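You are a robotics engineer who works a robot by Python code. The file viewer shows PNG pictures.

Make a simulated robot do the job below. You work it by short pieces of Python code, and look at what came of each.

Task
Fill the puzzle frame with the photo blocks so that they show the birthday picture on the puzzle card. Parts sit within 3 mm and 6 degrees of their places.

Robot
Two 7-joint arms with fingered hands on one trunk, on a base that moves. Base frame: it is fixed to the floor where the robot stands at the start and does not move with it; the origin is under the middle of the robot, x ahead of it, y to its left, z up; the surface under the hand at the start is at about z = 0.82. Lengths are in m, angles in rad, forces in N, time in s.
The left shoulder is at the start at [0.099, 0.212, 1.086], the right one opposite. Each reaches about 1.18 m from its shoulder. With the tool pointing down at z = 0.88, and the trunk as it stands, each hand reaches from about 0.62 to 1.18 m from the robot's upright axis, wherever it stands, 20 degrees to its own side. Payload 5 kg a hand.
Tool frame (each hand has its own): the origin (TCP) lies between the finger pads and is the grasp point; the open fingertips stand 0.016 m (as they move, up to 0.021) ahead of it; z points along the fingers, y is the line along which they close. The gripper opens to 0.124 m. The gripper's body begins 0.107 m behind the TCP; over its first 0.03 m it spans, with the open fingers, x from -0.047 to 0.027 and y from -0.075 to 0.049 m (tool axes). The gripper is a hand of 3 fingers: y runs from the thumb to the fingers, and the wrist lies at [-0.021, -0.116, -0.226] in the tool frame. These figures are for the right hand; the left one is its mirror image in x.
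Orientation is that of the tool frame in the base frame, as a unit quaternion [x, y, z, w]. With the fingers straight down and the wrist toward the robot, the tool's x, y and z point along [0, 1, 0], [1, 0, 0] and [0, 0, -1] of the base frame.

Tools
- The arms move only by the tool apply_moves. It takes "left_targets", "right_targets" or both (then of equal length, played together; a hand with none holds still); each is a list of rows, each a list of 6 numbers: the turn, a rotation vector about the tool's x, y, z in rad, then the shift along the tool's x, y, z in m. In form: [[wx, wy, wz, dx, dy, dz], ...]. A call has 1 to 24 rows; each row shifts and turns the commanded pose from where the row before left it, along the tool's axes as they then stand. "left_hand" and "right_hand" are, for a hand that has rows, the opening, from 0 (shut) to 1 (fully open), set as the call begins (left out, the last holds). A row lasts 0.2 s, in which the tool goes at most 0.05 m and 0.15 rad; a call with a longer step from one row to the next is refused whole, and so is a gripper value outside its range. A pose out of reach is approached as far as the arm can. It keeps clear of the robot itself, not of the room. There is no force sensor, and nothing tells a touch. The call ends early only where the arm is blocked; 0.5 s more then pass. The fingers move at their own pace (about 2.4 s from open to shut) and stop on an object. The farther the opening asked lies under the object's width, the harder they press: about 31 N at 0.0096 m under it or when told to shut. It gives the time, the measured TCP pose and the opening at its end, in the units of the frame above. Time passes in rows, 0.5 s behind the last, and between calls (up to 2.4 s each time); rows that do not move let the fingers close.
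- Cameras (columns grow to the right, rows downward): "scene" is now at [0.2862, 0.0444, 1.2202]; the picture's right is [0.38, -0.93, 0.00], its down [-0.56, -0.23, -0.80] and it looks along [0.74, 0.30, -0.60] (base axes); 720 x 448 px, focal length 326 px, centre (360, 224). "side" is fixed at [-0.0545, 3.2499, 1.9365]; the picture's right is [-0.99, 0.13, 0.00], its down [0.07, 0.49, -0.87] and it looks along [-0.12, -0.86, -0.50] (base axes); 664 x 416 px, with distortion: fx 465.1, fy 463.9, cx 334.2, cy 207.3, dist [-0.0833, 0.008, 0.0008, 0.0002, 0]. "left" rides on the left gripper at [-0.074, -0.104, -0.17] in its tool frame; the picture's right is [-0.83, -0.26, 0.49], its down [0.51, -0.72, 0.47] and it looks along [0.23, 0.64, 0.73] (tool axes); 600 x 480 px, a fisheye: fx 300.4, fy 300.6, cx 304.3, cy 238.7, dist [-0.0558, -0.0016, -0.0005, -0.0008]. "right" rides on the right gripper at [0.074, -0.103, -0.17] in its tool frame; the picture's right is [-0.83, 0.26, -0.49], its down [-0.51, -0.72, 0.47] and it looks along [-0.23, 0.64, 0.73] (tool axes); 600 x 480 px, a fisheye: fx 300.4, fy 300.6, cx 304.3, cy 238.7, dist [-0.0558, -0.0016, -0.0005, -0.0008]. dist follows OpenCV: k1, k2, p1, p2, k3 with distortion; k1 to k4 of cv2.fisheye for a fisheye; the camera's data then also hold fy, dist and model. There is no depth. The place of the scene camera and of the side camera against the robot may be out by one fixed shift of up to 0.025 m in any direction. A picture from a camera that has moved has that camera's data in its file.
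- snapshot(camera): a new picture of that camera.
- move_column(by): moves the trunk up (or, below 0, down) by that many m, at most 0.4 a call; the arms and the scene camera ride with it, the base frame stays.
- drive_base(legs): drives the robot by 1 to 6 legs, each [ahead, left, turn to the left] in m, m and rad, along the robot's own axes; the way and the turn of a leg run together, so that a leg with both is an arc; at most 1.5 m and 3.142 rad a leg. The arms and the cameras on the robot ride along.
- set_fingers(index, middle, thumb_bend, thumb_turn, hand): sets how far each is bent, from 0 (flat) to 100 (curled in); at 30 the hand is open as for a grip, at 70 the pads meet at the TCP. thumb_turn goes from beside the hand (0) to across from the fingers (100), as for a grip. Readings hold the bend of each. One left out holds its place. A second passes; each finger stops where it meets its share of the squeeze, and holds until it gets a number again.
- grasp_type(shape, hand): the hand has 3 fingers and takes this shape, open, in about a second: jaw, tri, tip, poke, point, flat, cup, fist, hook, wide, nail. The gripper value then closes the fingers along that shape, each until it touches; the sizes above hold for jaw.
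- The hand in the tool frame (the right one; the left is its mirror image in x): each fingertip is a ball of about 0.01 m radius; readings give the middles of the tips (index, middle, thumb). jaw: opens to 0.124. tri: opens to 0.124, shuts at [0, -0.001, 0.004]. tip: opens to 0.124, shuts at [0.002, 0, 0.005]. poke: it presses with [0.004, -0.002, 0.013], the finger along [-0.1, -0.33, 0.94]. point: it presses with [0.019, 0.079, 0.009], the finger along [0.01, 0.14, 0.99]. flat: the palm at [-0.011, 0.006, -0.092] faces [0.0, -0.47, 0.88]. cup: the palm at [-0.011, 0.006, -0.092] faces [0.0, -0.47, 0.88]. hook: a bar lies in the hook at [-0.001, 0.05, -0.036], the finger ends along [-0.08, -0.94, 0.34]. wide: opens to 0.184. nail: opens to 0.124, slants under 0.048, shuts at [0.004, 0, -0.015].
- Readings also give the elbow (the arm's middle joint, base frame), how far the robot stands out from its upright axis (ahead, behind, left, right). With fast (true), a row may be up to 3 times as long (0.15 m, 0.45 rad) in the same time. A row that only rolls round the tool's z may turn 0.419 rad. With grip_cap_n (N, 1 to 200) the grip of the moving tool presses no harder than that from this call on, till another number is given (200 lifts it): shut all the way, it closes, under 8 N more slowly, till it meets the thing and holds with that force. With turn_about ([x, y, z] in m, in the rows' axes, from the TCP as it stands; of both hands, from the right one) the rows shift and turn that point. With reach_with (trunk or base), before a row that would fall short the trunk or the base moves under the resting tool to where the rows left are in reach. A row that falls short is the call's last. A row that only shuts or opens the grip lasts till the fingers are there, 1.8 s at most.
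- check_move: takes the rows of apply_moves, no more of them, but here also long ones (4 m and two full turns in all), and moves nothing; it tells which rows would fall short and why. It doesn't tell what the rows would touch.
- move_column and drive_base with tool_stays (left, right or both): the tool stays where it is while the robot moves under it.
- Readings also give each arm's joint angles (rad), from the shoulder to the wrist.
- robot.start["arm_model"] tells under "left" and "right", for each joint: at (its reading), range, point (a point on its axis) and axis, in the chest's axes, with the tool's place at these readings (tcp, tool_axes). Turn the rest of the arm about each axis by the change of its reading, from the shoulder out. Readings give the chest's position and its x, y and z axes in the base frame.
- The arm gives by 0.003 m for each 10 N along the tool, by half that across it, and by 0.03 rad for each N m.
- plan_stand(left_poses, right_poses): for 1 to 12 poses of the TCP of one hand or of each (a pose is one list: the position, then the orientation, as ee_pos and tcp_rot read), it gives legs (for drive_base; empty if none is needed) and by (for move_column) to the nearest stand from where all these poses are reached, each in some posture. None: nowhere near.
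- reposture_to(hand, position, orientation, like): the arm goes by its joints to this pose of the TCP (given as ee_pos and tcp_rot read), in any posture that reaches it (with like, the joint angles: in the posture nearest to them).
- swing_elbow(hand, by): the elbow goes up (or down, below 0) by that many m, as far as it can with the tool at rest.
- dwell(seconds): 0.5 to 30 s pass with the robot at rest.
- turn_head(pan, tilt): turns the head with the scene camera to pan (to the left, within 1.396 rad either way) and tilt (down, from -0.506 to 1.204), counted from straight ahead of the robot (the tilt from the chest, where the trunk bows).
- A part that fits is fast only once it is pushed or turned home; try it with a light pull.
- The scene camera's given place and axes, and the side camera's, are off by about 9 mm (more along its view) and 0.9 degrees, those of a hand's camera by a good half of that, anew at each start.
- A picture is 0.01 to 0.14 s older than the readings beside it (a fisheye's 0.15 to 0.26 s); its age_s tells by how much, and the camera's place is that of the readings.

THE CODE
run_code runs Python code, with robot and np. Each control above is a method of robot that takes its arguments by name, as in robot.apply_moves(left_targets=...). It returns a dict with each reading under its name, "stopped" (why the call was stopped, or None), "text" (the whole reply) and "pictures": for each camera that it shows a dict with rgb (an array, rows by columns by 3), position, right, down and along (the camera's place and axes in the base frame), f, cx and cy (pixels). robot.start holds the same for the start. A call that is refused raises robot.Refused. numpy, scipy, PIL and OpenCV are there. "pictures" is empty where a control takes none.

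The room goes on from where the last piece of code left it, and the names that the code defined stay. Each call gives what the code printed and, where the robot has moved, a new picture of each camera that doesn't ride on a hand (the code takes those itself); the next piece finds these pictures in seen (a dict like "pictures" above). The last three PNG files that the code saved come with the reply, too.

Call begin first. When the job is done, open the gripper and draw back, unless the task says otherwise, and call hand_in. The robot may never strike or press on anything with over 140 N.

Request:
begin()

```text
The code runs in /workdir/runs/start0.
time_s: 0.0
left_ee_pos: [0.5157, 0.3938, 1.0434]
left_tcp_rot: [0.707, 0.707, 0.0, 0.0]
left_grip_width: 0.1234
left_shape: jaw
left_bend: [30.0, 30.0, 30.0, 97.0]
left_fingertips: [[-0.0088, 0.0704, 0.0041], [0.0169, 0.0709, 0.0055], [0.0001, -0.0718, 0.002]]
left_joint angles: [0.831, 1.405, 0.428, 2.391, 1.45, -1.663, 0.744]
left_elbow: [0.1432, 0.6898, 1.0296]
right_ee_pos: [0.6933, -0.1099, 1.0671]
right_tcp_rot: [0.707, 0.707, 0.0, 0.0]
right_grip_width: 0.1237
right_shape: jaw
right_bend: [30.0, 30.0, 30.0, 97.0]
right_fingertips: [[0.0091, 0.071, 0.0038], [-0.0164, 0.0729, 0.0055], [-0.0004, -0.0718, 0.0026]]
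right_joint angles: [1.97, 0.621, -0.785, 2.084, 1.014, -2.011, 1.052]
right_elbow: [0.4968, -0.4718, 1.0203]
trunk travel left (down, up): [-0.275, 0.288]
robot x, y, heading: [-0.0016, -0.001, -0.002]
stands out: [0.789, 0.297, 0.774, 0.563]
chest position: [0.0829, -0.0001, 1.0972]
chest axes: [[0.8074, 0.0, -0.59], [0.0, 1.0, 0.0], [0.59, 0.0, 0.8074]]
head pan, tilt: [0.389, 0.648]
at 0 s; pictures: scene, side
```

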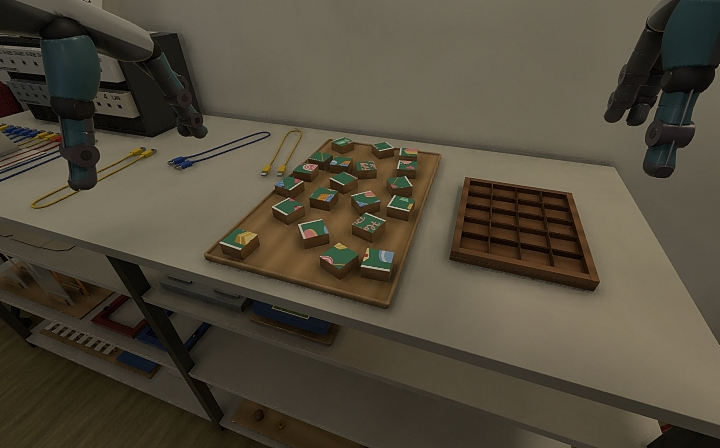

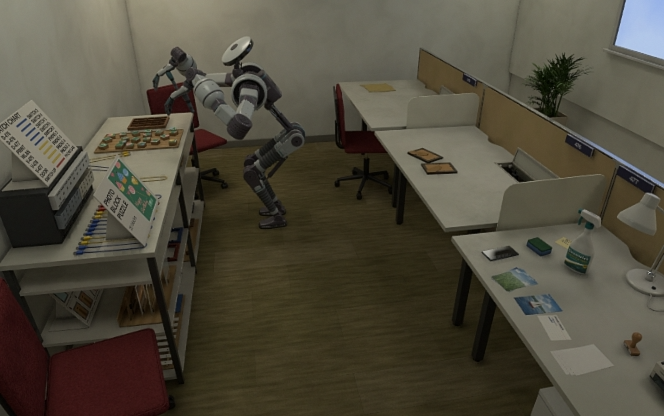

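```python
from PIL import Image
import cv2, json
def save(p,name,scale=1,crop=None):
    im = p['rgb'] if isinstance(p,dict) else p
    im = Image.fromarray(np.asarray(im).astype(np.uint8))
    if crop: im=im.crop(crop)
    if scale!=1: im=im.resize((int(im.width*scale),int(im.height*scale)),Image.LANCZOS)
    im.save(name)
print(robot.start.keys())
print({k:v for k,v in robot.start['pictures']['scene'].items() if k!='rgb'})
print(robot.start['arm_model'])
r=robot.snapshot(camera='left'); L=r['pictures']['left']
print({k:v for k,v in L.items() if k!='rgb'})
r=robot.snapshot(camera='right'); R=r['pictures']['right']
save(L,'l.png',1.5);save(R,'r.png',1.5)
save(robot.start['pictures']['side'],'s.png',4,(0,80,230,300))
```

```text
dict_keys(['stopped', 'text', 'time_s', 'left_ee_pos', 'left_tcp_rot', 'left_grip_width', 'left_shape', 'left_bend', 'left_fingertips', 'left_joint angles', 'left_elbow', 'right_ee_pos', 'right_tcp_rot', 'right_grip_width', 'right_shape', 'right_bend', 'right_fingertips', 'right_joint angles', 'right_elbow', 'trunk travel left (down, up)', 'robot x, y, heading', 'stands out', 'chest position', 'chest axes', 'head pan, tilt', 'pictures', 'arm_model'])
{'position': array([0.2862, 0.0444, 1.2202]), 'right': array([ 0.3789, -0.9255,  0.    ]), 'down': array([-0.5581, -0.2285, -0.7977]), 'along': array([ 0.7382,  0.3022, -0.6031]), 'f': 325.9, 'cx': 360.0, 'cy': 224.0, 'age_s': 0.055}
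{'left': {'at': [0.83113, 1.40447, 0.42691, 2.39023, 1.45054, -1.66382, 0.74351], 'range': [[-1.15192, 2.96706], [-0.40143, 2.56563], [-2.56563, 2.56563], [0.03491, 2.51327], [-2.86234, 2.86234], [-2.00713, 2.00713], [-3.00197, 3.00197]], 'point': [[0.02, 0.1279, 0.0], [0.02, 0.2117, 0.0], [0.0376, 0.3533, -0.016], [0.0897, 0.686, -0.0193], [0.1183, 0.6167, 0.1057], [0.1554, 0.4144, 0.3245], [0.208, 0.4144, 0.3085]], 'axis': [[0.0, -1.0, 0.0], [0.674, 0.0, 0.7387], [-0.1223, -0.9862, 0.1116], [0.9423, -0.1507, -0.2991], [-0.1234, 0.6739, -0.7284], [-0.1961, -0.7361, -0.6478], [-0.9571, 0.0, 0.2898]], 'slides': [False, False, False, False, False, False, False], 'tcp': [0.3819, 0.393, 0.2107], 'tool_axes': [[0.0, 1.0, 0.0], [0.8074, 0.0, 0.59], [0.59, 0.0, -0.8074]]}, 'right': {'at': [1.9703, 0.62169, -0.78487, 2.08322, 1.01456, -2.0101, 1.05278], 'range': [[-1.15192, 2.96706], [-0.40143, 2.56563], [-2.56563, 2.56563], [0.03491, 2.51327], [-2.86234, 2.86234], [-2.00713, 2.00713], [-3.00197, 3.00197]], 'point': [[0.02, -0.128, 0.0], [0.02, -0.2117, 0.0], [0.1275, -0.2953, 0.0454], [0.382, -0.4698, 0.1804], [0.3682, -0.3668, 0.2827], [0.2852, -0.1307, 0.4486], [0.3378, -0.1307, 0.4327]], 'axis': [[0.0, -1.0, 0.0], [0.3889, 0.0, -0.9213], [0.7489, -0.5825, 0.3161], [-0.6545, -0.5751, 0.4908], [-0.2765, 0.7862, 0.5526], [0.252, -0.4956, 0.8312], [0.9569, -0.0003, -0.2903]], 'slides': [False, False, False, False, False, False, False], 'tcp': [0.5117, -0.1094, 0.3347], 'tool_axes': [[0.0005, 1.0, 0.0005], [0.8077, -0.0007, 0.5895], [0.5895, 0.0001, -0.8077]]}}
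{'position': array([0.4115, 0.3187, 1.2117]), 'right': array([-0.2606, -0.831 , -0.4914]), 'down': array([-0.7217,  0.5058, -0.4726]), 'along': array([ 0.6413,  0.2316, -0.7316]), 'f': 300.4, 'cx': 304.3, 'cy': 238.7, 'fy': 300.6, 'dist': array([-0.0558, -0.0016, -0.0005, -0.0008]), 'model': 'fisheye', 'age_s': 0.167}
at 0 s; pictures: l.png, r.png, s.png
```

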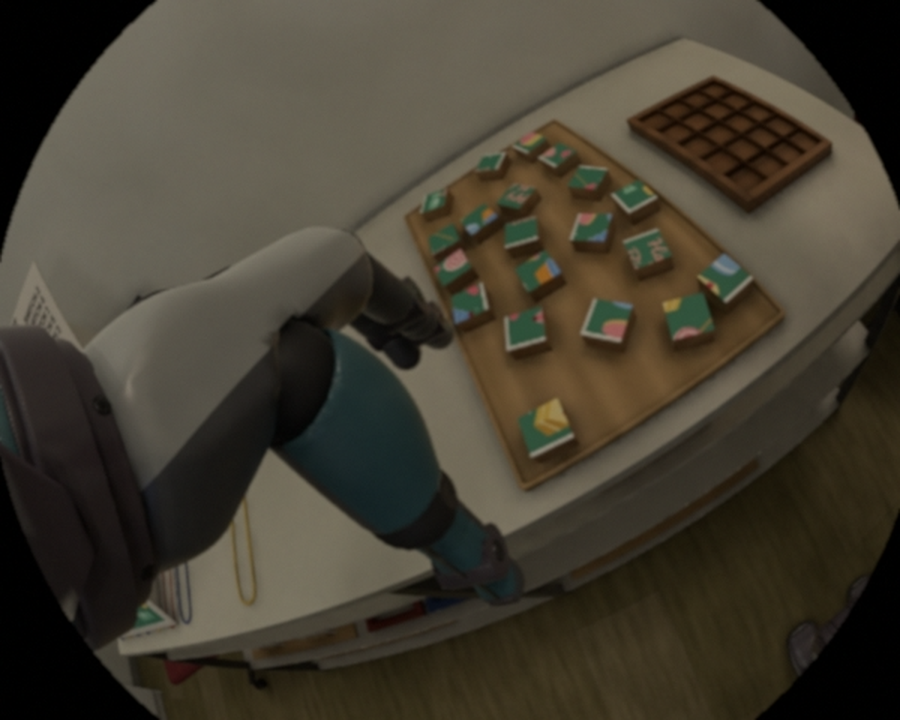

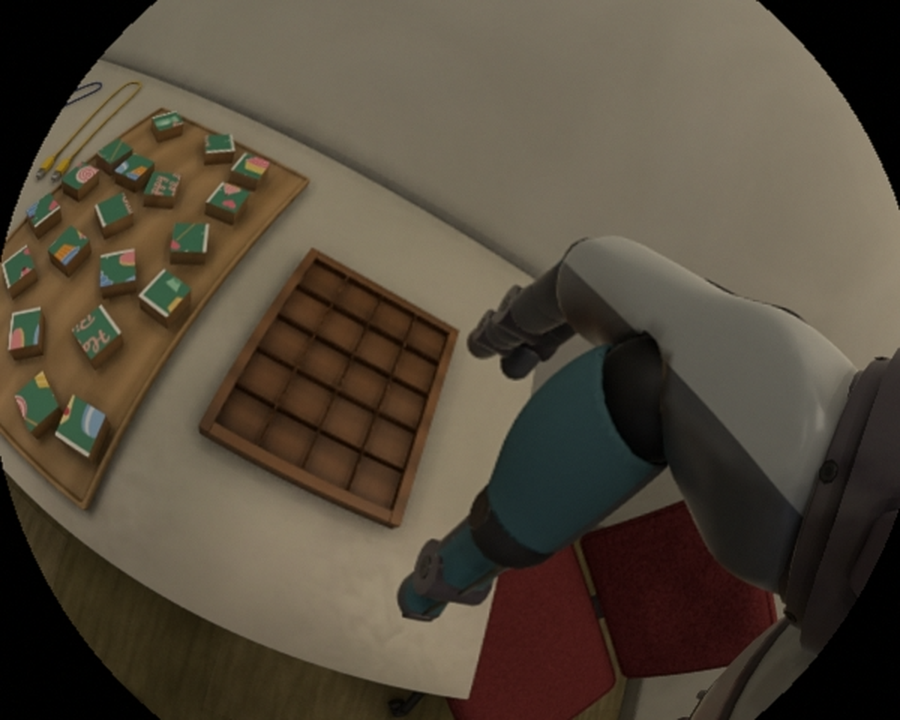

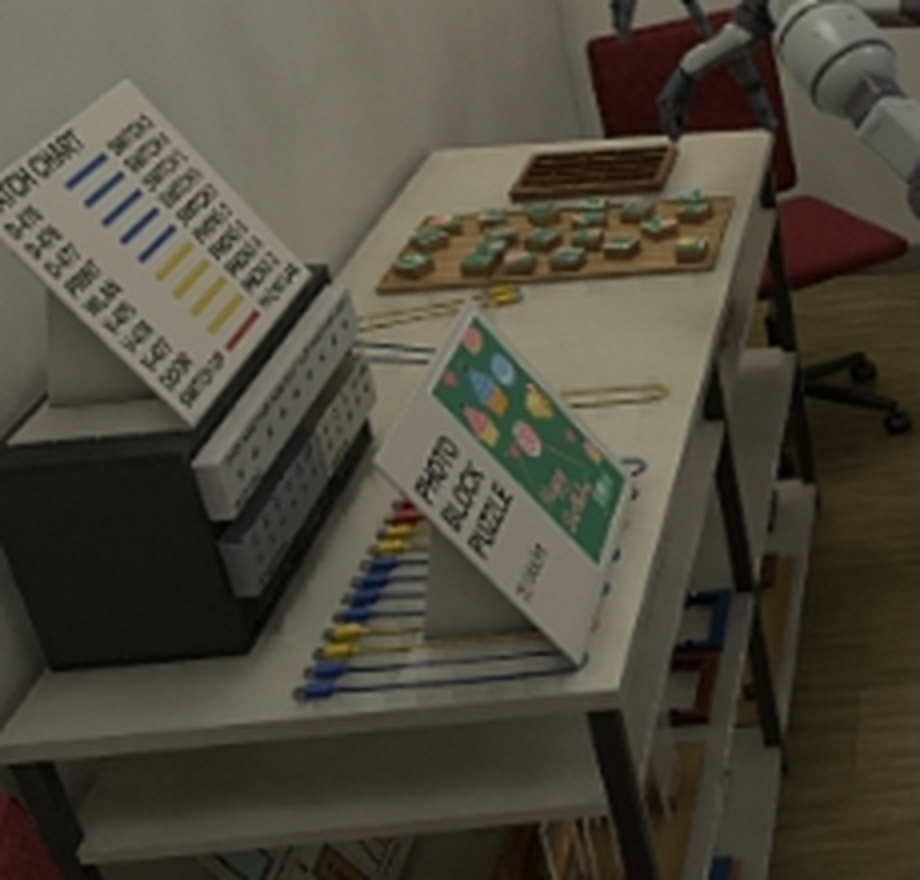

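```python
from scipy.spatial.transform import Rotation as Rot
def camR(p):
    M=np.array([p['right'],p['down'],p['along']],float).T
    u,s,vt=np.linalg.svd(M); return u@vt
def proj(p,P):
    P=np.atleast_2d(np.asarray(P,float)); c=(P-p['position'])@camR(p)
    fx=p['f']; fy=p.get('fy',fx)
    if p.get('model')=='fisheye':
        r=np.hypot(c[:,0],c[:,1]); th=np.arctan2(r,c[:,2]); k=p['dist']
        td=th*(1+k[0]*th**2+k[1]*th**4+k[2]*th**6+k[3]*th**8)
        s=td/np.maximum(r,1e-12); x=c[:,0]*s; y=c[:,1]*s
    else:
        x=c[:,0]/c[:,2]; y=c[:,1]/c[:,2]
        if 'dist' in p:
            k1,k2,p1,p2,k3=p['dist']; r2=x*x+y*y; f=1+k1*r2+k2*r2**2+k3*r2**3
            x,y=x*f+2*p1*x*y+p2*(r2+2*x*x), y*f+p1*(r2+2*y*y)+2*p2*x*y
    return np.stack([fx*x+p['cx'],fy*y+p['cy']],1)
def rays(p,uv):
    uv=np.atleast_2d(np.asarray(uv,float)); fx=p['f']; fy=p.get('fy',fx)
    x=(uv[:,0]-p['cx'])/fx; y=(uv[:,1]-p['cy'])/fy
    if p.get('model')=='fisheye':
        td=np.hypot(x,y); th=td.copy(); k=p['dist']
        for _ in range(12): th=td/(1+k[0]*th**2+k[1]*th**4+k[2]*th**6+k[3]*th**8)
        s=np.sin(th)/np.maximum(td,1e-12); c=np.stack([x*s,y*s,np.cos(th)],1)
    else:
        if 'dist' in p:
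            u=cv2.undistortPoints(np.stack([x,y],1)[:,None,:],np.eye(3),np.array(p['dist'],float))[:,0]; x,y=u[:,0],u[:,1]
        c=np.stack([x,y,np.ones_like(x)],1); c/=np.linalg.norm(c,axis=1)[:,None]
    return c@camR(p).T
def onz(p,uv,z):
    d=rays(p,uv); t=(z-p['position'][2])/d[:,2]; return p['position']+d*t[:,None]
S0=robot.start['pictures']['scene']; SD=robot.start['pictures']['side']
print('tray',onz(S0,[[205,257],[388,307],[441,154],[329,139]],0.83))
print('frame',onz(S0,[[450,251],[599,283],[572,193],[465,178]],0.84))
print('table',onz(S0,[[0,216],[719,430],[615,166],[200,114]],0.82))
print('card',onz(SD,[[583/4,80+668/4],[635/4,80+475/4]],0.82))
print('table corners side',onz(SD,[[620/4,80+693/4],[772/4,80+131/4],[432/4,80+152/4]],0.82))
r=robot.turn_head(pan=1.2,tilt=0.45)
print(r['text'])
```

```text
tray [[0.57235124 0.45478048 0.83      ]
 [0.59044061 0.1240194  0.83      ]
 [1.14682458 0.15401088 0.83      ]
 [1.12356443 0.4887356  0.83      ]]
frame [[ 0.73880742  0.06014642  0.84      ]
 [ 0.75161701 -0.16812639  0.84      ]
 [ 1.0346035  -0.15612817  0.84      ]
 [ 1.0141076   0.07253949  0.84      ]]
table [[ 0.51485819  0.95664801  0.82      ]
 [ 0.57634751 -0.26702647  0.82      ]
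 [ 1.27039386 -0.28647445  0.82      ]
 [ 1.17397382  1.04377979  0.82      ]]
card [[0.52384508 1.54671465 0.82      ]
 [0.5502558  1.11079694 0.82      ]]
table corners side [[ 0.47480266  1.59914279  0.82      ]
 [ 0.55588336 -0.2741733   0.82      ]
 [ 1.19275141 -0.26355619  0.82      ]]
time_s: 1.5
left_ee_pos: [0.5157, 0.3938, 1.0434]
left_tcp_rot: [0.707, 0.707, 0.0, 0.0]
left_grip_width: 0.1234
left_shape: jaw
left_bend: [30.0, 30.0, 30.0, 97.0]
left_fingertips: [[-0.0088, 0.0704, 0.0041], [0.0169, 0.0709, 0.0055], [0.0001, -0.0718, 0.002]]
left_joint angles: [0.831, 1.405, 0.428, 2.391, 1.45, -1.663, 0.744]
left_elbow: [0.1432, 0.6898, 1.0296]
right_ee_pos: [0.6933, -0.1099, 1.0671]
right_tcp_rot: [0.707, 0.707, 0.0, 0.0]
right_grip_width: 0.1238
right_shape: jaw
right_bend: [30.0, 30.0, 30.0, 97.0]
right_fingertips: [[0.0091, 0.071, 0.0038], [-0.0164, 0.0729, 0.0055], [-0.0004, -0.0718, 0.0026]]
right_joint angles: [1.97, 0.621, -0.785, 2.084, 1.014, -2.011, 1.052]
right_elbow: [0.4968, -0.4718, 1.0203]
trunk travel left (down, up): [-0.275, 0.288]
robot x, y, heading: [-0.0016, -0.001, -0.002]
stands out: [0.789, 0.297, 0.774, 0.563]
chest position: [0.0829, -0.0001, 1.0972]
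chest axes: [[0.8074, 0.0, -0.59], [0.0, 1.0, 0.0], [0.59, 0.0, 0.8074]]
head pan, tilt: [1.201, 0.45]
at 2 s; pictures: scene, side
```

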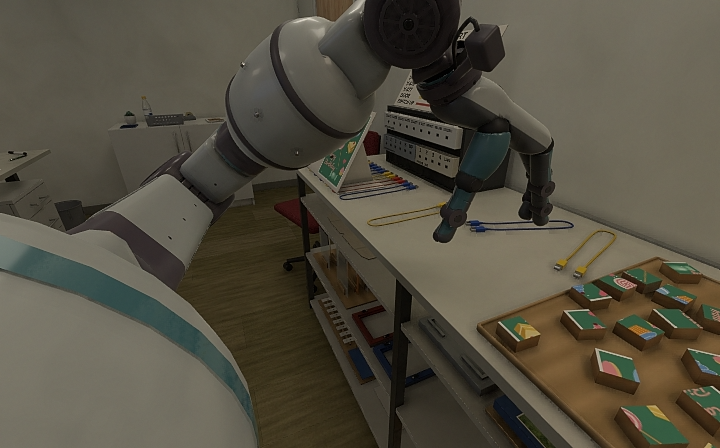

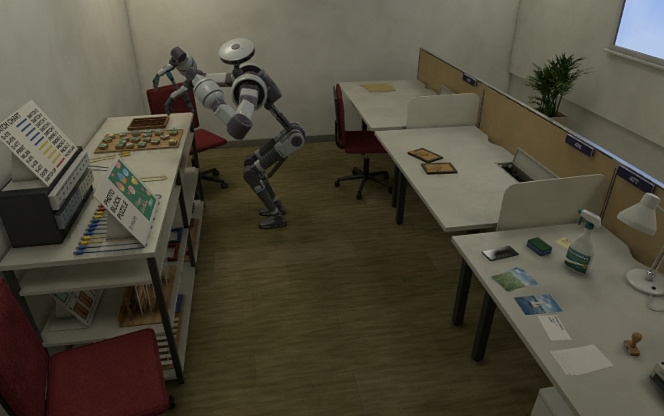

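```python
def onplane(p,uv,P0,n):
    d=rays(p,uv); t=((np.array(P0)-p['position'])@n)/(d@n); return p['position']+d*t[:,None]
print('card top',onplane(SD,[[376/4,80+465/4]],[0,1.55,0],np.array([0,1,0])))
print('panel',onz(SD,[[247/4,80+648/4],[372/4,80+430/4]],0.82))
print('chart',onplane(SD,[[195/4,80+430/4],[0,80+230/4]],[0,1.55,0],np.array([0,1,0])))
print('desks',onz(SD,[[451,237],[368,130],[440,230]],0.74))
print('chair',onz(SD,[[157,330],[165,410]],0.47))
```

```text
card top [[0.67585506 1.55       1.07964944]]
panel [[0.9097736  1.45967571 0.82      ]
 [0.93456768 0.92996694 0.82      ]]
chart [[0.83985873 1.55       1.1312215 ]
 [0.95921186 1.55       1.34889303]]
desks [[-0.83995901  1.53020419  0.74      ]
 [-0.73587177  0.07814938  0.74      ]
 [-0.80864757  1.46432562  0.74      ]]
chair [[0.51884086 1.68436234 0.47      ]
 [0.41483952 2.10916872 0.47      ]]
at 2 s; pictures: none, as the robot has not moved
```

```python
def brief(r):
    print({k:r[k] for k in ['stopped','time_s','left_ee_pos','left_tcp_rot','right_ee_pos','right_tcp_rot','robot x, y, heading','chest position']})
r=robot.turn_head(pan=0.1,tilt=0.4)
r=robot.drive_base(legs=[[-0.25,0,0],[0,1.15,0]])
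brief(r)
```

```text
{'stopped': None, 'time_s': 14.9, 'left_ee_pos': [0.2908, 1.5374, 1.0431], 'left_tcp_rot': [0.715, 0.699, 0.0, 0.0], 'right_ee_pos': [0.457, 1.0308, 1.0654], 'right_tcp_rot': [0.715, 0.699, 0.0, 0.0], 'robot x, y, heading': [-0.2333, 1.1575, -0.023], 'chest position': [-0.15, 1.1548, 1.0979]}
at 15 s; pictures: scene, side
```

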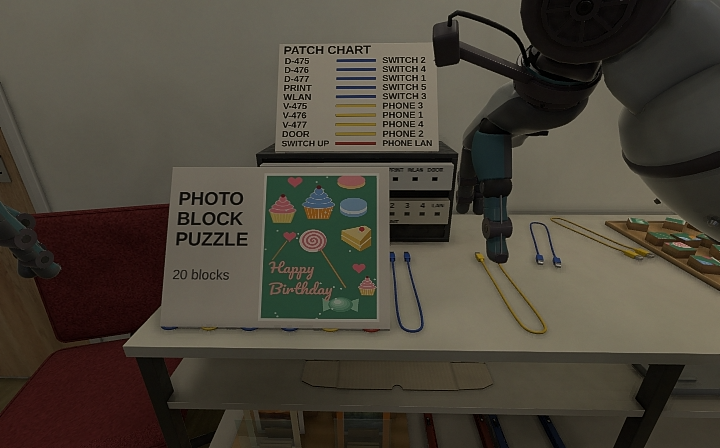

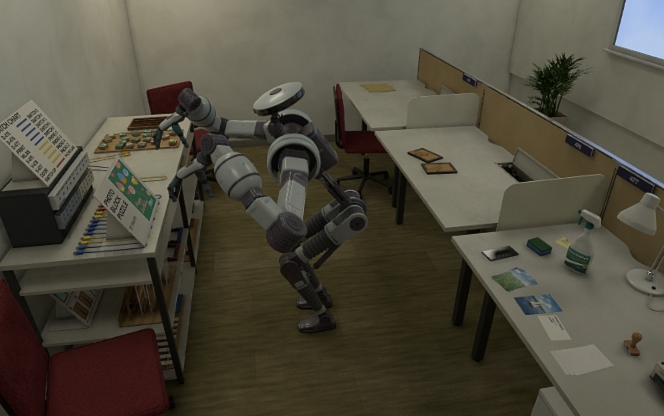

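```python
C1=seen['scene']
save(C1,'c.png',6,(245,160,395,330))
r=robot.snapshot(camera='left'); L=r['pictures']['left']; save(L,'l.png',1.5)
print({k:v for k,v in C1.items() if k!='rgb'})
print(onz(C1,[[160,328],[390,330]],0.825))
```

```text
{'position': array([0.0711, 1.1623, 1.2507]), 'right': array([ 7.350e-02, -9.973e-01,  3.000e-04]), 'down': array([-0.3877, -0.0289, -0.9213]), 'along': array([ 0.9188,  0.0676, -0.3888]), 'f': 325.9, 'cx': 360.0, 'cy': 224.0, 'age_s': 0.029}
[[0.53855256 1.58014933 0.825     ]
 [0.56547652 1.14152655 0.825     ]]
at 15 s; pictures: c.png, l.png
```

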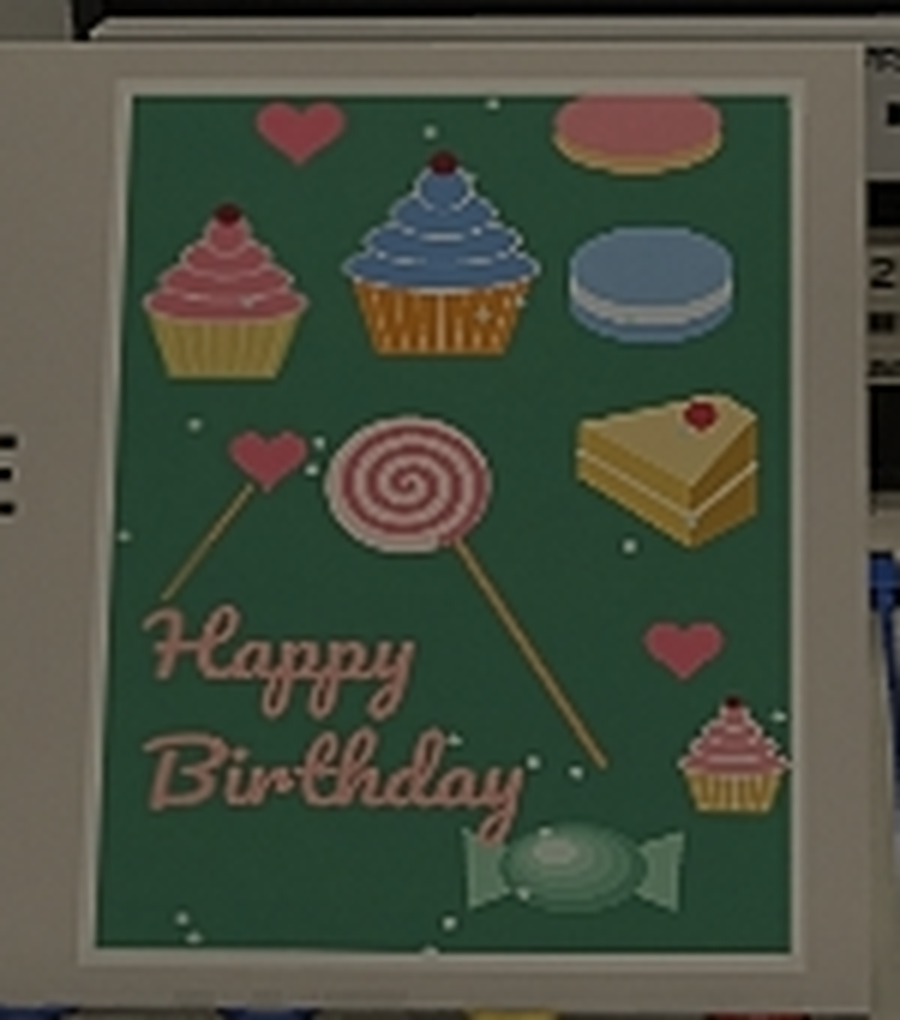

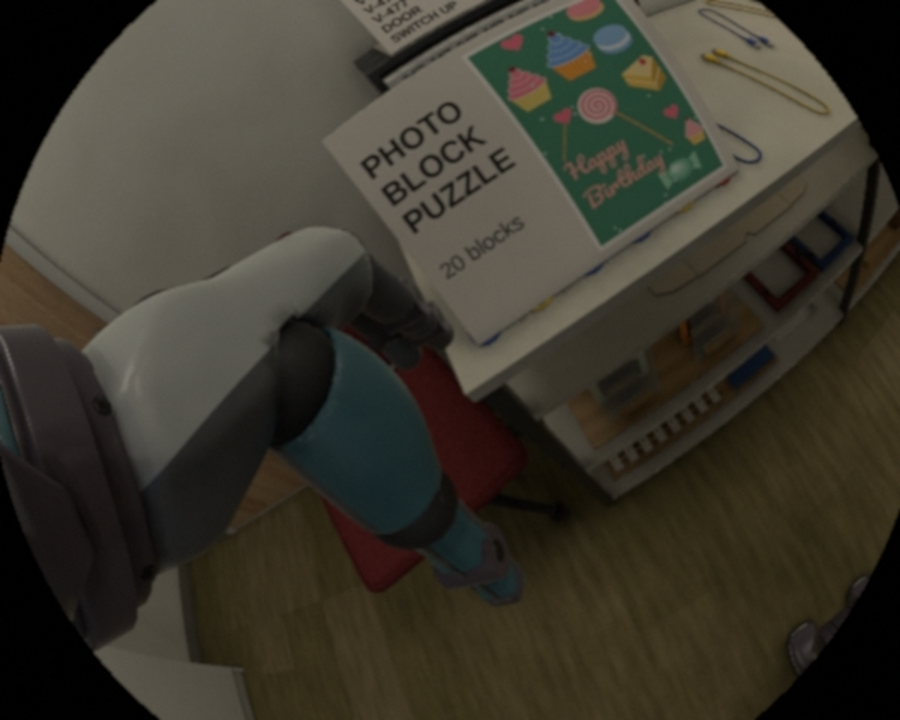

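```python
src=np.array([[115,78],[806,78],[808,970],[78,965]],np.float32)/6+np.array([245,160],np.float32)-0.5
T=160
H=cv2.getPerspectiveTransform(src,np.array([[0,0],[4*T,0],[4*T,5*T],[0,5*T]],np.float32))
REF=cv2.warpPerspective(np.asarray(C1['rgb']).astype(np.uint8),H,(4*T,5*T),flags=cv2.INTER_CUBIC)
REF=np.clip(REF*1.6,0,255).astype(np.uint8)
G=REF.copy()
for i in range(1,4): cv2.line(G,(i*T,0),(i*T,5*T),(0,0,0),2)
for i in range(1,5): cv2.line(G,(0,i*T),(4*T,i*T),(0,0,0),2)
save(G,'ref.png',1.2)
np.save('REF.npy',REF)
r=robot.turn_head(pan=0.0,tilt=0.75)
r=robot.drive_base(legs=[[0,-1.05,0.023]])
brief(r)
```

```text
{'stopped': None, 'time_s': 25.6, 'left_ee_pos': [0.2739, 0.5053, 1.0431], 'left_tcp_rot': [0.694, 0.72, -0.001, 0.0], 'right_ee_pos': [0.4714, 0.0102, 1.0665], 'right_tcp_rot': [0.693, 0.721, 0.001, 0.001], 'robot x, y, heading': [-0.224, 0.0925, 0.039], 'chest position': [-0.1429, 0.0963, 1.0984]}
at 26 s; pictures: scene, side, ref.png
```

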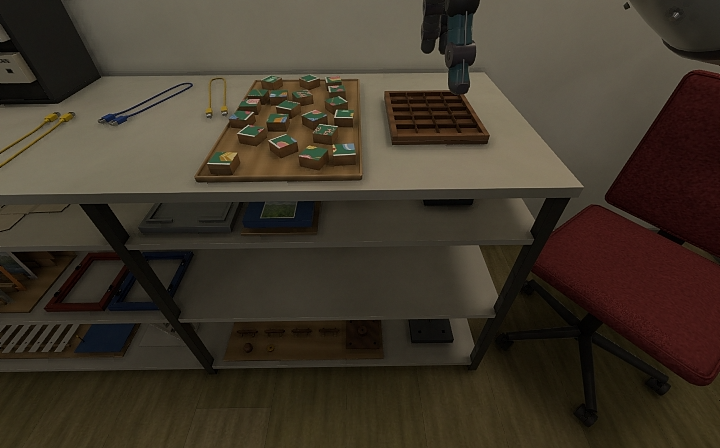

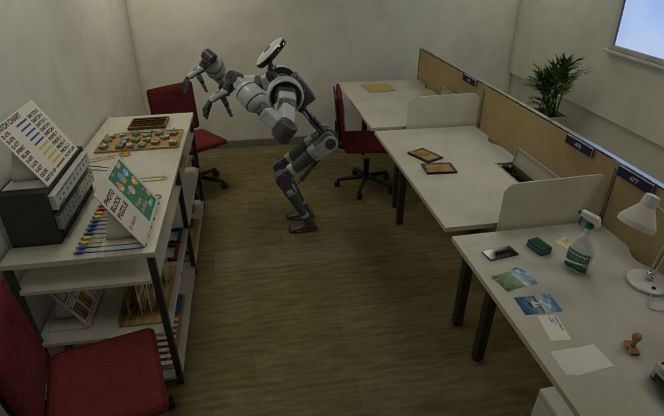

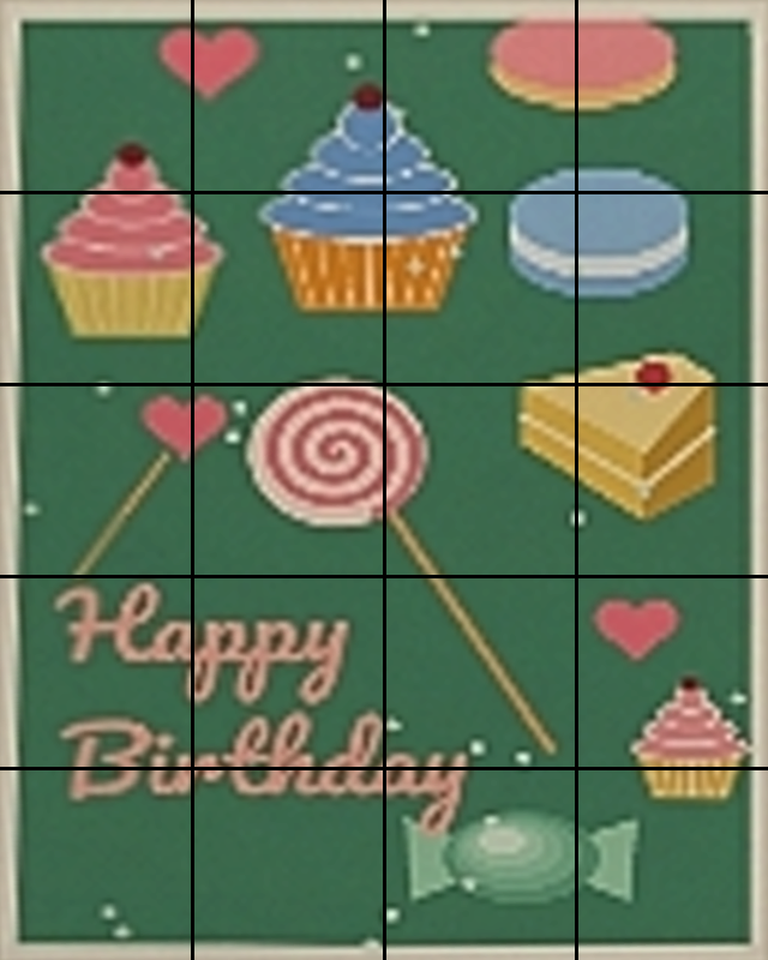

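```python
import time,datetime
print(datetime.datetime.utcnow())
r=robot.drive_base(legs=[[0.22,0.04,-0.039]])
brief(r)
r=robot.turn_head(pan=0.0,tilt=0.65)
S1=r['pictures']['scene'] if r['pictures'] else None
print(r['text'])
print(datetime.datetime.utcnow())
```

```text
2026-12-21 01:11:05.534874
{'stopped': None, 'time_s': 28.0, 'left_ee_pos': [0.5058, 0.5287, 1.0434], 'left_tcp_rot': [0.708, 0.707, 0.0, 0.0], 'right_ee_pos': [0.6817, 0.0262, 1.0656], 'right_tcp_rot': [0.708, 0.706, 0.0, 0.0], 'robot x, y, heading': [-0.0093, 0.1359, -0.005], 'chest position': [0.0719, 0.1355, 1.0982]}
time_s: 29.0
left_ee_pos: [0.505, 0.529, 1.043]
left_tcp_rot: [0.708, 0.707, 0.0, 0.0]
left_grip_width: 0.1237
left_shape: jaw
left_bend: [30.0, 30.0, 30.0, 97.0]
left_fingertips: [[-0.0088, 0.0704, 0.0041], [0.0169, 0.0709, 0.0055], [0.0001, -0.0718, 0.002]]
left_joint angles: [0.831, 1.405, 0.428, 2.391, 1.45, -1.663, 0.744]
left_elbow: [0.1351, 0.8213, 1.0311]
right_ee_pos: [0.6825, 0.0267, 1.0669]
right_tcp_rot: [0.708, 0.706, 0.0, 0.0]
right_grip_width: 0.1238
right_shape: jaw
right_bend: [30.0, 30.0, 30.0, 97.0]
right_fingertips: [[0.0091, 0.071, 0.0038], [-0.0164, 0.0729, 0.0055], [-0.0004, -0.0718, 0.0026]]
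right_joint angles: [1.97, 0.621, -0.785, 2.084, 1.014, -2.011, 1.052]
right_elbow: [0.4885, -0.3335, 1.0165]
trunk travel left (down, up): [-0.275, 0.288]
robot x, y, heading: [-0.0091, 0.1359, -0.005]
stands out: [0.789, 0.297, 0.774, 0.563]
chest position: [0.0714, 0.1368, 1.0977]
chest axes: [[0.8074, -0.0005, -0.59], [0.0006, 1.0, 0.0], [0.59, -0.0003, 0.8074]]
head pan, tilt: [0.0, 0.649]
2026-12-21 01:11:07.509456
at 29 s; pictures: scene, side
```

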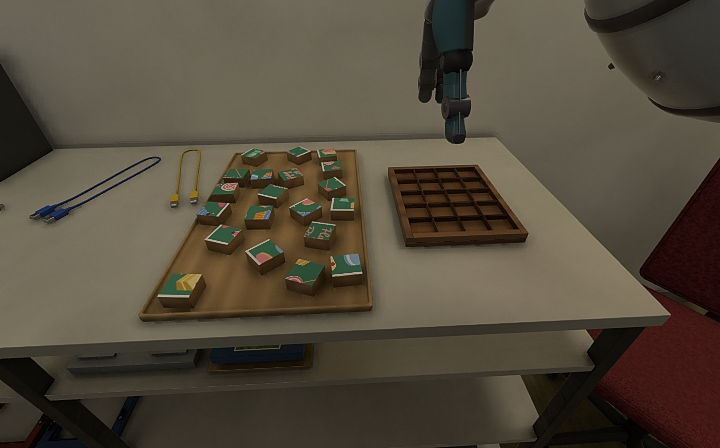

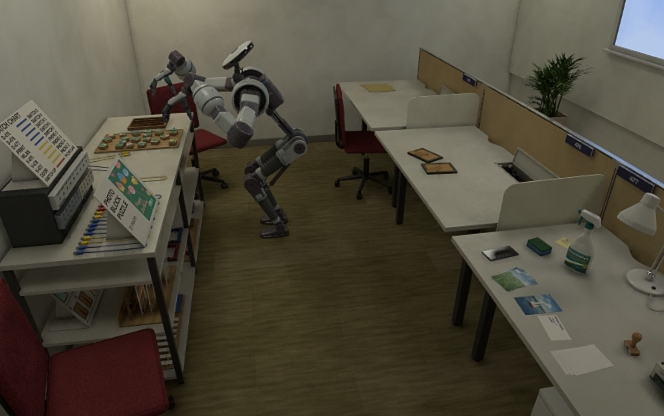

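```python
AM=robot.start['arm_model']
ST=r
def rotm(a,t):
    a=np.asarray(a,float); a=a/np.linalg.norm(a); K=np.array([[0,-a[2],a[1]],[a[2],0,-a[0]],[-a[1],a[0],0]])
    return np.eye(3)+np.sin(t)*K+(1-np.cos(t))*K@K
def orth(M):
    u,s,vt=np.linalg.svd(np.array(M,float)); return u@vt
def fk(hand,q,full=False):
    m=AM[hand]; Rc=np.eye(3); t=np.zeros(3); pts=[];axs=[]
    for i in range(7):
        p=np.array(m['point'][i]); a=np.array(m['axis'][i])
        pts.append(Rc@p+t); axs.append(Rc@a/np.linalg.norm(a))
        Ri=rotm(a,q[i]-m['at'][i]); t=Rc@(p-Ri@p)+t; Rc=Rc@Ri
    P=Rc@np.array(m['tcp'])+t; Rt=Rc@orth(np.array(m['tool_axes']).T)
    return (P,Rt,np.array(pts),np.array(axs)) if full else (P,Rt)
def chest(st): return np.array(st['chest position']), orth(np.array(st['chest axes']).T)
def ik(hand,P,R,q0,ch,iters=60,margin=0.03):
    c,Rc=ch; Pl=Rc.T@(np.array(P)-c); Rl=Rc.T@R
    rg=np.array(AM[hand]['range']); lo=rg[:,0]+margin; hi=rg[:,1]-margin; q=np.clip(np.array(q0,float),lo,hi)
    for it in range(iters):
        p,Rt,pts,axs=fk(hand,q,True)
        e=np.r_[Pl-p,0.3*Rot.from_matrix(Rl@Rt.T).as_rotvec()]
        if np.linalg.norm(e)<2e-4: return q,True
        J=np.vstack([np.cross(axs,p-pts).T,0.3*axs.T]); act=np.ones(7,bool)
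        for _ in range(3):
            Ja=J*act; dq=Ja.T@np.linalg.solve(Ja@Ja.T+1e-4*np.eye(6),e)
            bad=((q<=lo+1e-6)&(dq<0))|((q>=hi-1e-6)&(dq>0))
            if not bad.any(): break
            act&=~bad
        n=np.abs(dq).max()
        if n>0.3: dq*=0.3/n
        q=np.clip(q+dq,lo,hi)
    return q,False
R0=np.array([[0,1,0],[1,0,0],[0,0,-1]],float).T
def Rz(a): return rotm([0,0,1],a)
def Ryaw(deg): return Rz(np.radians(deg))@R0
ch=chest(ST)
for h in ['left','right']:
    p,Rt=fk(h,ST[h+'_joint angles']); print(h,ch[0]+ch[1]@p,ST[h+'_ee_pos'])
def yawrange(h,P,ch):
    q0,ok=ik(h,P,Ryaw(0),ST[h+'_joint angles'],ch,200)
    if not ok: return None
    out=[]
    for s in (-1,1):
        q=q0.copy(); y=0
        while abs(y)<270:
            q2,ok=ik(h,P,Ryaw(y+s*10),q,ch)
            if not ok: break
            q=q2;y+=s*10
        out.append(y)
    return out
for h in ['left','right']:
    for P in [[0.63,0.43,0.85],[0.65,0.17,0.85],[0.85,0.3,0.85],[1.08,0.45,0.85],[1.08,0.2,0.85],[0.78,0.03,0.85],[0.78,-0.13,0.85],[1.0,0.03,0.85],[1.0,-0.13,0.85]]:
        print(h,P,yawrange(h,P,ch))
```

```text
left [0.50432546 0.52938396 1.04300189] [0.505, 0.529, 1.043]
right [0.68163911 0.02730031 1.06581461] [0.6825, 0.0267, 1.0669]
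left [0.63, 0.43, 0.85] [-220, 110]
left [0.65, 0.17, 0.85] [-140, 20]
left [0.85, 0.3, 0.85] [-100, 40]
left [1.08, 0.45, 0.85] None
left [1.08, 0.2, 0.85] None
left [0.78, 0.03, 0.85] None
left [0.78, -0.13, 0.85] None
left [1.0, 0.03, 0.85] None
left [1.0, -0.13, 0.85] None
right [0.63, 0.43, 0.85] [-80, 230]
right [0.65, 0.17, 0.85] [-110, 250]
right [0.85, 0.3, 0.85] [-100, 140]
right [1.08, 0.45, 0.85] None
right [1.08, 0.2, 0.85] [-10, 20]
right [0.78, 0.03, 0.85] [-130, 220]
right [0.78, -0.13, 0.85] [-130, 200]
right [1.0, 0.03, 0.85] [-90, 80]
right [1.0, -0.13, 0.85] [-100, 70]
at 29 s; pictures: none, as the robot has not moved
```

```python
pts=[[0.63,0.43,0.85],[0.65,0.17,0.85],[0.85,0.3,0.85],[1.08,0.45,0.85],[1.08,0.2,0.85],[0.78,0.03,0.85],[0.78,-0.13,0.85],[1.0,0.03,0.85],[1.0,-0.13,0.85]]
for d in [(0.1,0.05,0),(0.18,0.05,0),(0.18,0.15,0),(0.18,0.1,-0.08)]:
    c2=(ch[0]+np.array(d),ch[1])
    print(d,[yawrange('right',P,c2) for P in pts])
```

```text
(0.1, 0.05, 0) [[-70, 260], [-60, 260], [-120, 220], [-10, 50], [-80, 90], [-110, 230], [-120, 210], [-140, 140], [-150, 130]]
(0.18, 0.05, 0) [[-60, 270], None, [-110, 240], [-40, 90], [-120, 130], [-80, 240], [-100, 220], [-130, 200], [-140, 190]]
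(0.18, 0.15, 0) [[-40, 270], None, [-110, 240], [-80, 110], [-140, 140], [-90, 230], [-120, 210], [-140, 200], [-150, 180]]
(0.18, 0.1, -0.08) [[-60, 270], None, [-110, 240], [-60, 100], [-120, 130], [-100, 230], [-110, 210], [-140, 190], [-150, 180]]
at 29 s; pictures: none, as the robot has not moved
```

```python
import pickle
def upd(r):
    global ST
    ST=r; return r
def pose(h='right',st=None):
    st=st or ST
    return np.array(st[h+'_ee_pos']), Rot.from_quat(st[h+'_tcp_rot']).as_matrix()
def yawof(R): 
    return np.degrees(np.arctan2(R[1,1],R[0,1]))
def mkrows(P0,Ra,wps,step=0.04,astep=0.13):
    rows=[];Pc,Rc=np.array(P0,float),Ra
    for wp in wps:
        P,R=np.array(wp[0],float),wp[1]
        st_=wp[2] if len(wp)>2 else step
        w=Rot.from_matrix(Rc.T@R).as_rotvec()
        n=int(max(1,np.ceil(np.linalg.norm(P-Pc)/st_-1e-9),np.ceil(np.linalg.norm(w)/astep)))
        d=(P-Pc)/n
        for i in range(n):
            rows.append([float(v) for v in np.r_[w/n,Rc.T@d]])
            Rc=Rc@Rot.from_rotvec(w/n).as_matrix(); Pc=Pc+d
    return rows
def play(rows,h='right',**kw):
    for i in range(0,len(rows),24):
        r=upd(robot.apply_moves(**{h+'_targets':rows[i:i+24]},**kw))
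        kw.pop(h+'_hand',None)
        if r['stopped']:
            print('STOPPED',r['stopped']); break
    return r
def goto(P,R,h='right',step=0.04,**kw):
    P0,Ra=pose(h); r=play(mkrows(P0,Ra,[(P,R)],step),h,**kw)
    p,Rm=pose(h); e=p-np.array(P); a=Rot.from_matrix(Rm@R.T).as_rotvec()
    if np.linalg.norm(e)>0.003 or np.linalg.norm(a)>0.02: print('err',e.round(4),a.round(3))
    return r
VIEWS=[]
def snap(h='right',tag=None):
    r=robot.snapshot(camera=h); p=r['pictures'][h]
    p=dict(p); p['rgb']=np.asarray(p['rgb']).astype(np.uint8); p['st']={k:v for k,v in r.items() if k not in('pictures',)}; p['stm']={k:v for k,v in ST.items() if k!='pictures'}; p['tag']=tag; p['hand']=h
    VIEWS.append(p); return p
r=upd(robot.drive_base(legs=[[0.13,0.08,0.0]])); brief(r)
r=goto([0.85,-0.08,1.0],Ryaw(0)); print(r['text'])
v=snap(); print(v['st'].keys()); print({k:x for k,x in v.items() if k not in('rgb','st','stm')})
save(v,'r.png',2)
```

```text
{'stopped': None, 'time_s': 31.1, 'left_ee_pos': [0.6312, 0.6073, 1.0433], 'left_tcp_rot': [0.708, 0.707, 0.0, 0.0], 'right_ee_pos': [0.8086, 0.1044, 1.0676], 'right_tcp_rot': [0.708, 0.706, 0.0, 0.0], 'robot x, y, heading': [0.1153, 0.2141, -0.0], 'chest position': [0.1988, 0.215, 1.099]}
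time_s: 32.7
left_ee_pos: [0.6316, 0.6077, 1.043]
left_tcp_rot: [0.708, 0.707, 0.0, 0.0]
left_grip_width: 0.1237
left_shape: jaw
left_bend: [30.0, 30.0, 30.0, 97.0]
left_fingertips: [[-0.0088, 0.0704, 0.0041], [0.0169, 0.0709, 0.0055], [0.0001, -0.0718, 0.002]]
left_joint angles: [0.833, 1.405, 0.428, 2.389, 1.452, -1.663, 0.744]
left_elbow: [0.2626, 0.9014, 1.0288]
right_ee_pos: [0.8522, -0.08, 0.9982]
right_tcp_rot: [0.707, 0.707, 0.0, -0.001]
right_grip_width: 0.1239
right_shape: jaw
right_bend: [30.0, 30.0, 30.0, 97.0]
right_fingertips: [[0.0091, 0.071, 0.0038], [-0.0164, 0.0729, 0.0055], [-0.0004, -0.0718, 0.0026]]
right_joint angles: [1.915, 1.058, -0.897, 2.025, 1.126, -1.585, 0.813]
right_elbow: [0.4721, -0.4003, 1.0332]
right joints allow a turn about the tool's z of: [2.443, -3.665]
trunk travel left (down, up): [-0.275, 0.288]
robot x, y, heading: [0.1154, 0.2142, -0.0]
stands out: [0.832, 0.297, 0.774, 0.708]
chest position: [0.1999, 0.2151, 1.0983]
chest axes: [[0.8072, -0.0003, -0.5903], [0.0005, 1.0, 0.0001], [0.5903, -0.0003, 0.8072]]
head pan, tilt: [0.0, 0.649]
dict_keys(['stopped', 'text', 'taken'])
{'position': array([ 0.7483, -0.0064,  1.168 ]), 'right': array([ 0.2622, -0.8304,  0.4916]), 'down': array([-0.7223, -0.5067, -0.4706]), 'along': array([ 0.6399, -0.2317, -0.7327]), 'f': 300.4, 'cx': 304.3, 'cy': 238.7, 'fy': 300.6, 'dist': array([-0.0558, -0.0016, -0.0005, -0.0008]), 'model': 'fisheye', 'age_s': 0.173, 'tag': None, 'hand': 'right'}
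at 33 s; pictures: scene, side, r.png
```

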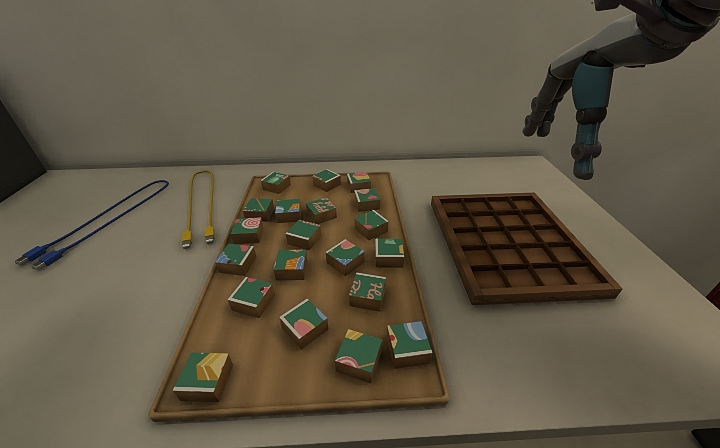

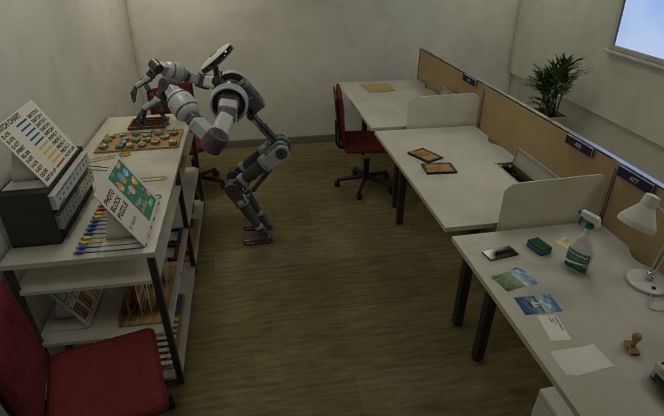

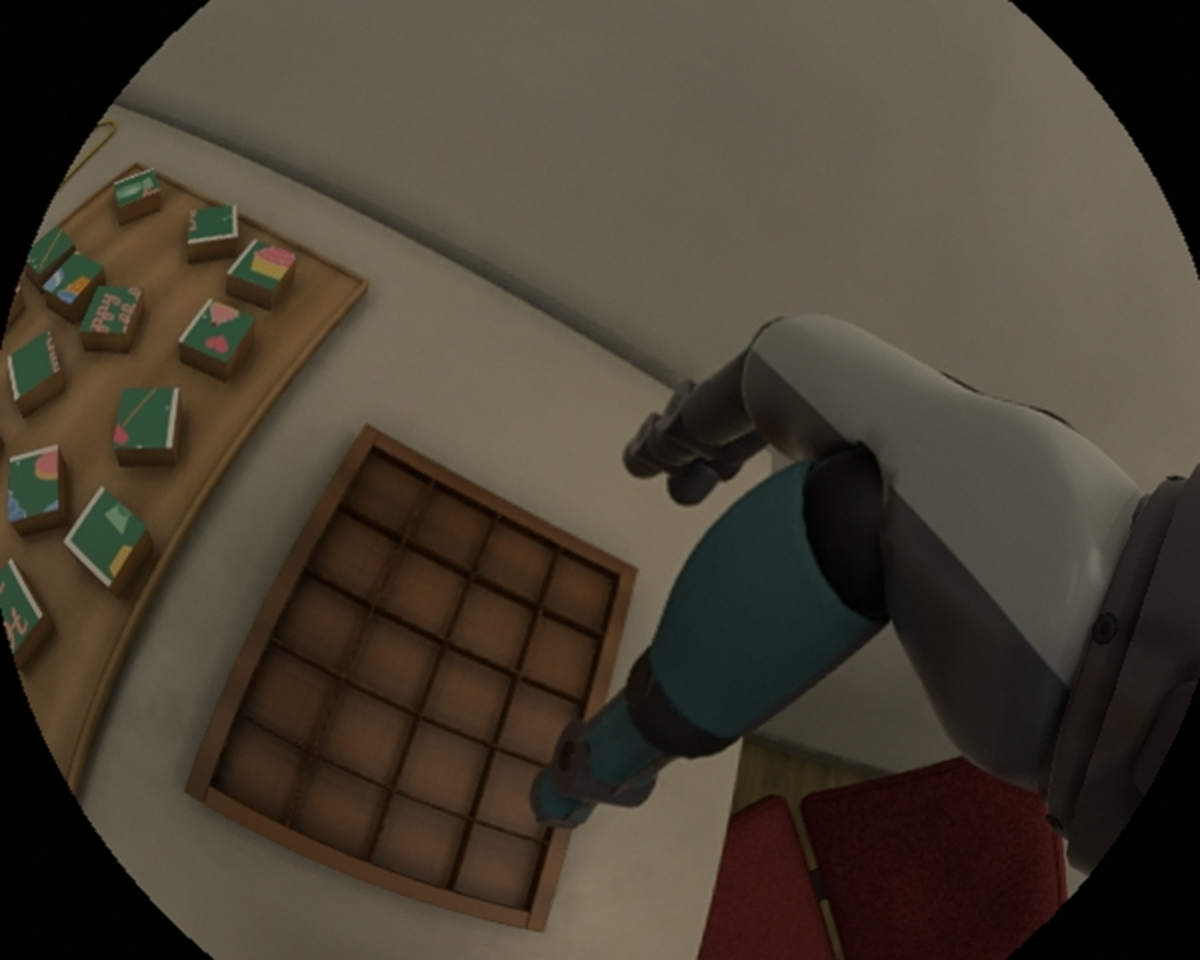

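```python
def shot(P,yaw,tag=None):
    goto(P,Ryaw(yaw)); upd(robot.dwell(seconds=0.5)); return snap('right',tag)
S2=seen['scene']
for P,y in [([0.88,-0.12,0.93],0),([1.0,-0.13,0.93],0),([1.0,0.12,0.95],0),([1.05,0.28,0.95],0),([0.9,0.28,0.95],0),([0.78,0.28,0.95],0),([0.76,0.12,0.95],0),([0.9,0.1,0.95],0)]:
    shot(P,y)
def sheet(ims,name,cols=2,scale=1):
    ims=[i['rgb'] if isinstance(i,dict) else i for i in ims]
    h=max(i.shape[0] for i in ims); w=max(i.shape[1] for i in ims); rows=(len(ims)+cols-1)//cols
    o=np.zeros((rows*h,cols*w,3),np.uint8)
    for k,i in enumerate(ims): o[(k//cols)*h:(k//cols)*h+i.shape[0],(k%cols)*w:(k%cols)*w+i.shape[1]]=i
    save(o,name,scale)
sheet(VIEWS[1:5],'a.png'); sheet(VIEWS[5:9],'b.png')
for v in VIEWS:
    P,R=pose('right',v['stm']); print(P,(R.T@(v['position']-P)).round(4),Rot.from_matrix(R.T@camR(v)).as_rotvec().round(4))
```

```text
err [-0.0002  0.0045  0.0029] [ 0.001  0.004 -0.003]
err [-0.0017 -0.0029 -0.0027] [-0.001  0.001  0.007]
err [ 0.0004 -0.0008  0.0036] [-0.001 -0.001 -0.003]
err [-0.0003 -0.0029 -0.0018] [0.    0.    0.008]
err [ 0.0026  0.0025 -0.0016] [ 0.     0.    -0.003]
err [0.0001 0.     0.0037] [-0.004 -0.001  0.   ]
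[ 0.8522 -0.08    0.9982] [ 0.0738 -0.1041 -0.1695] [-0.5563  0.8521  2.516 ]
[ 0.8801 -0.119   0.9284] [ 0.074  -0.1042 -0.171 ] [-0.5513  0.8535  2.5165]
[ 1.0001 -0.1253  0.9325] [ 0.0714 -0.1041 -0.1689] [-0.5552  0.8538  2.5162]
[0.9984 0.1176 0.9475] [ 0.0749 -0.1034 -0.1703] [-0.5563  0.8544  2.5137]
[1.0504 0.279  0.9536] [ 0.0746 -0.1045 -0.1694] [-0.5537  0.8497  2.5165]
[0.8981 0.2792 0.951 ] [ 0.0737 -0.1042 -0.1689] [-0.5537  0.8511  2.5163]
[0.7794 0.2773 0.9486] [ 0.0755 -0.1021 -0.1701] [-0.5546  0.851   2.519 ]
[0.7629 0.1227 0.9484] [ 0.0746 -0.1039 -0.1712] [-0.5569  0.8525  2.5162]
[0.9002 0.1002 0.9533] [ 0.0748 -0.1045 -0.1699] [-0.5552  0.8525  2.5178]
at 48 s; pictures: scene, side, a.png, b.png
```

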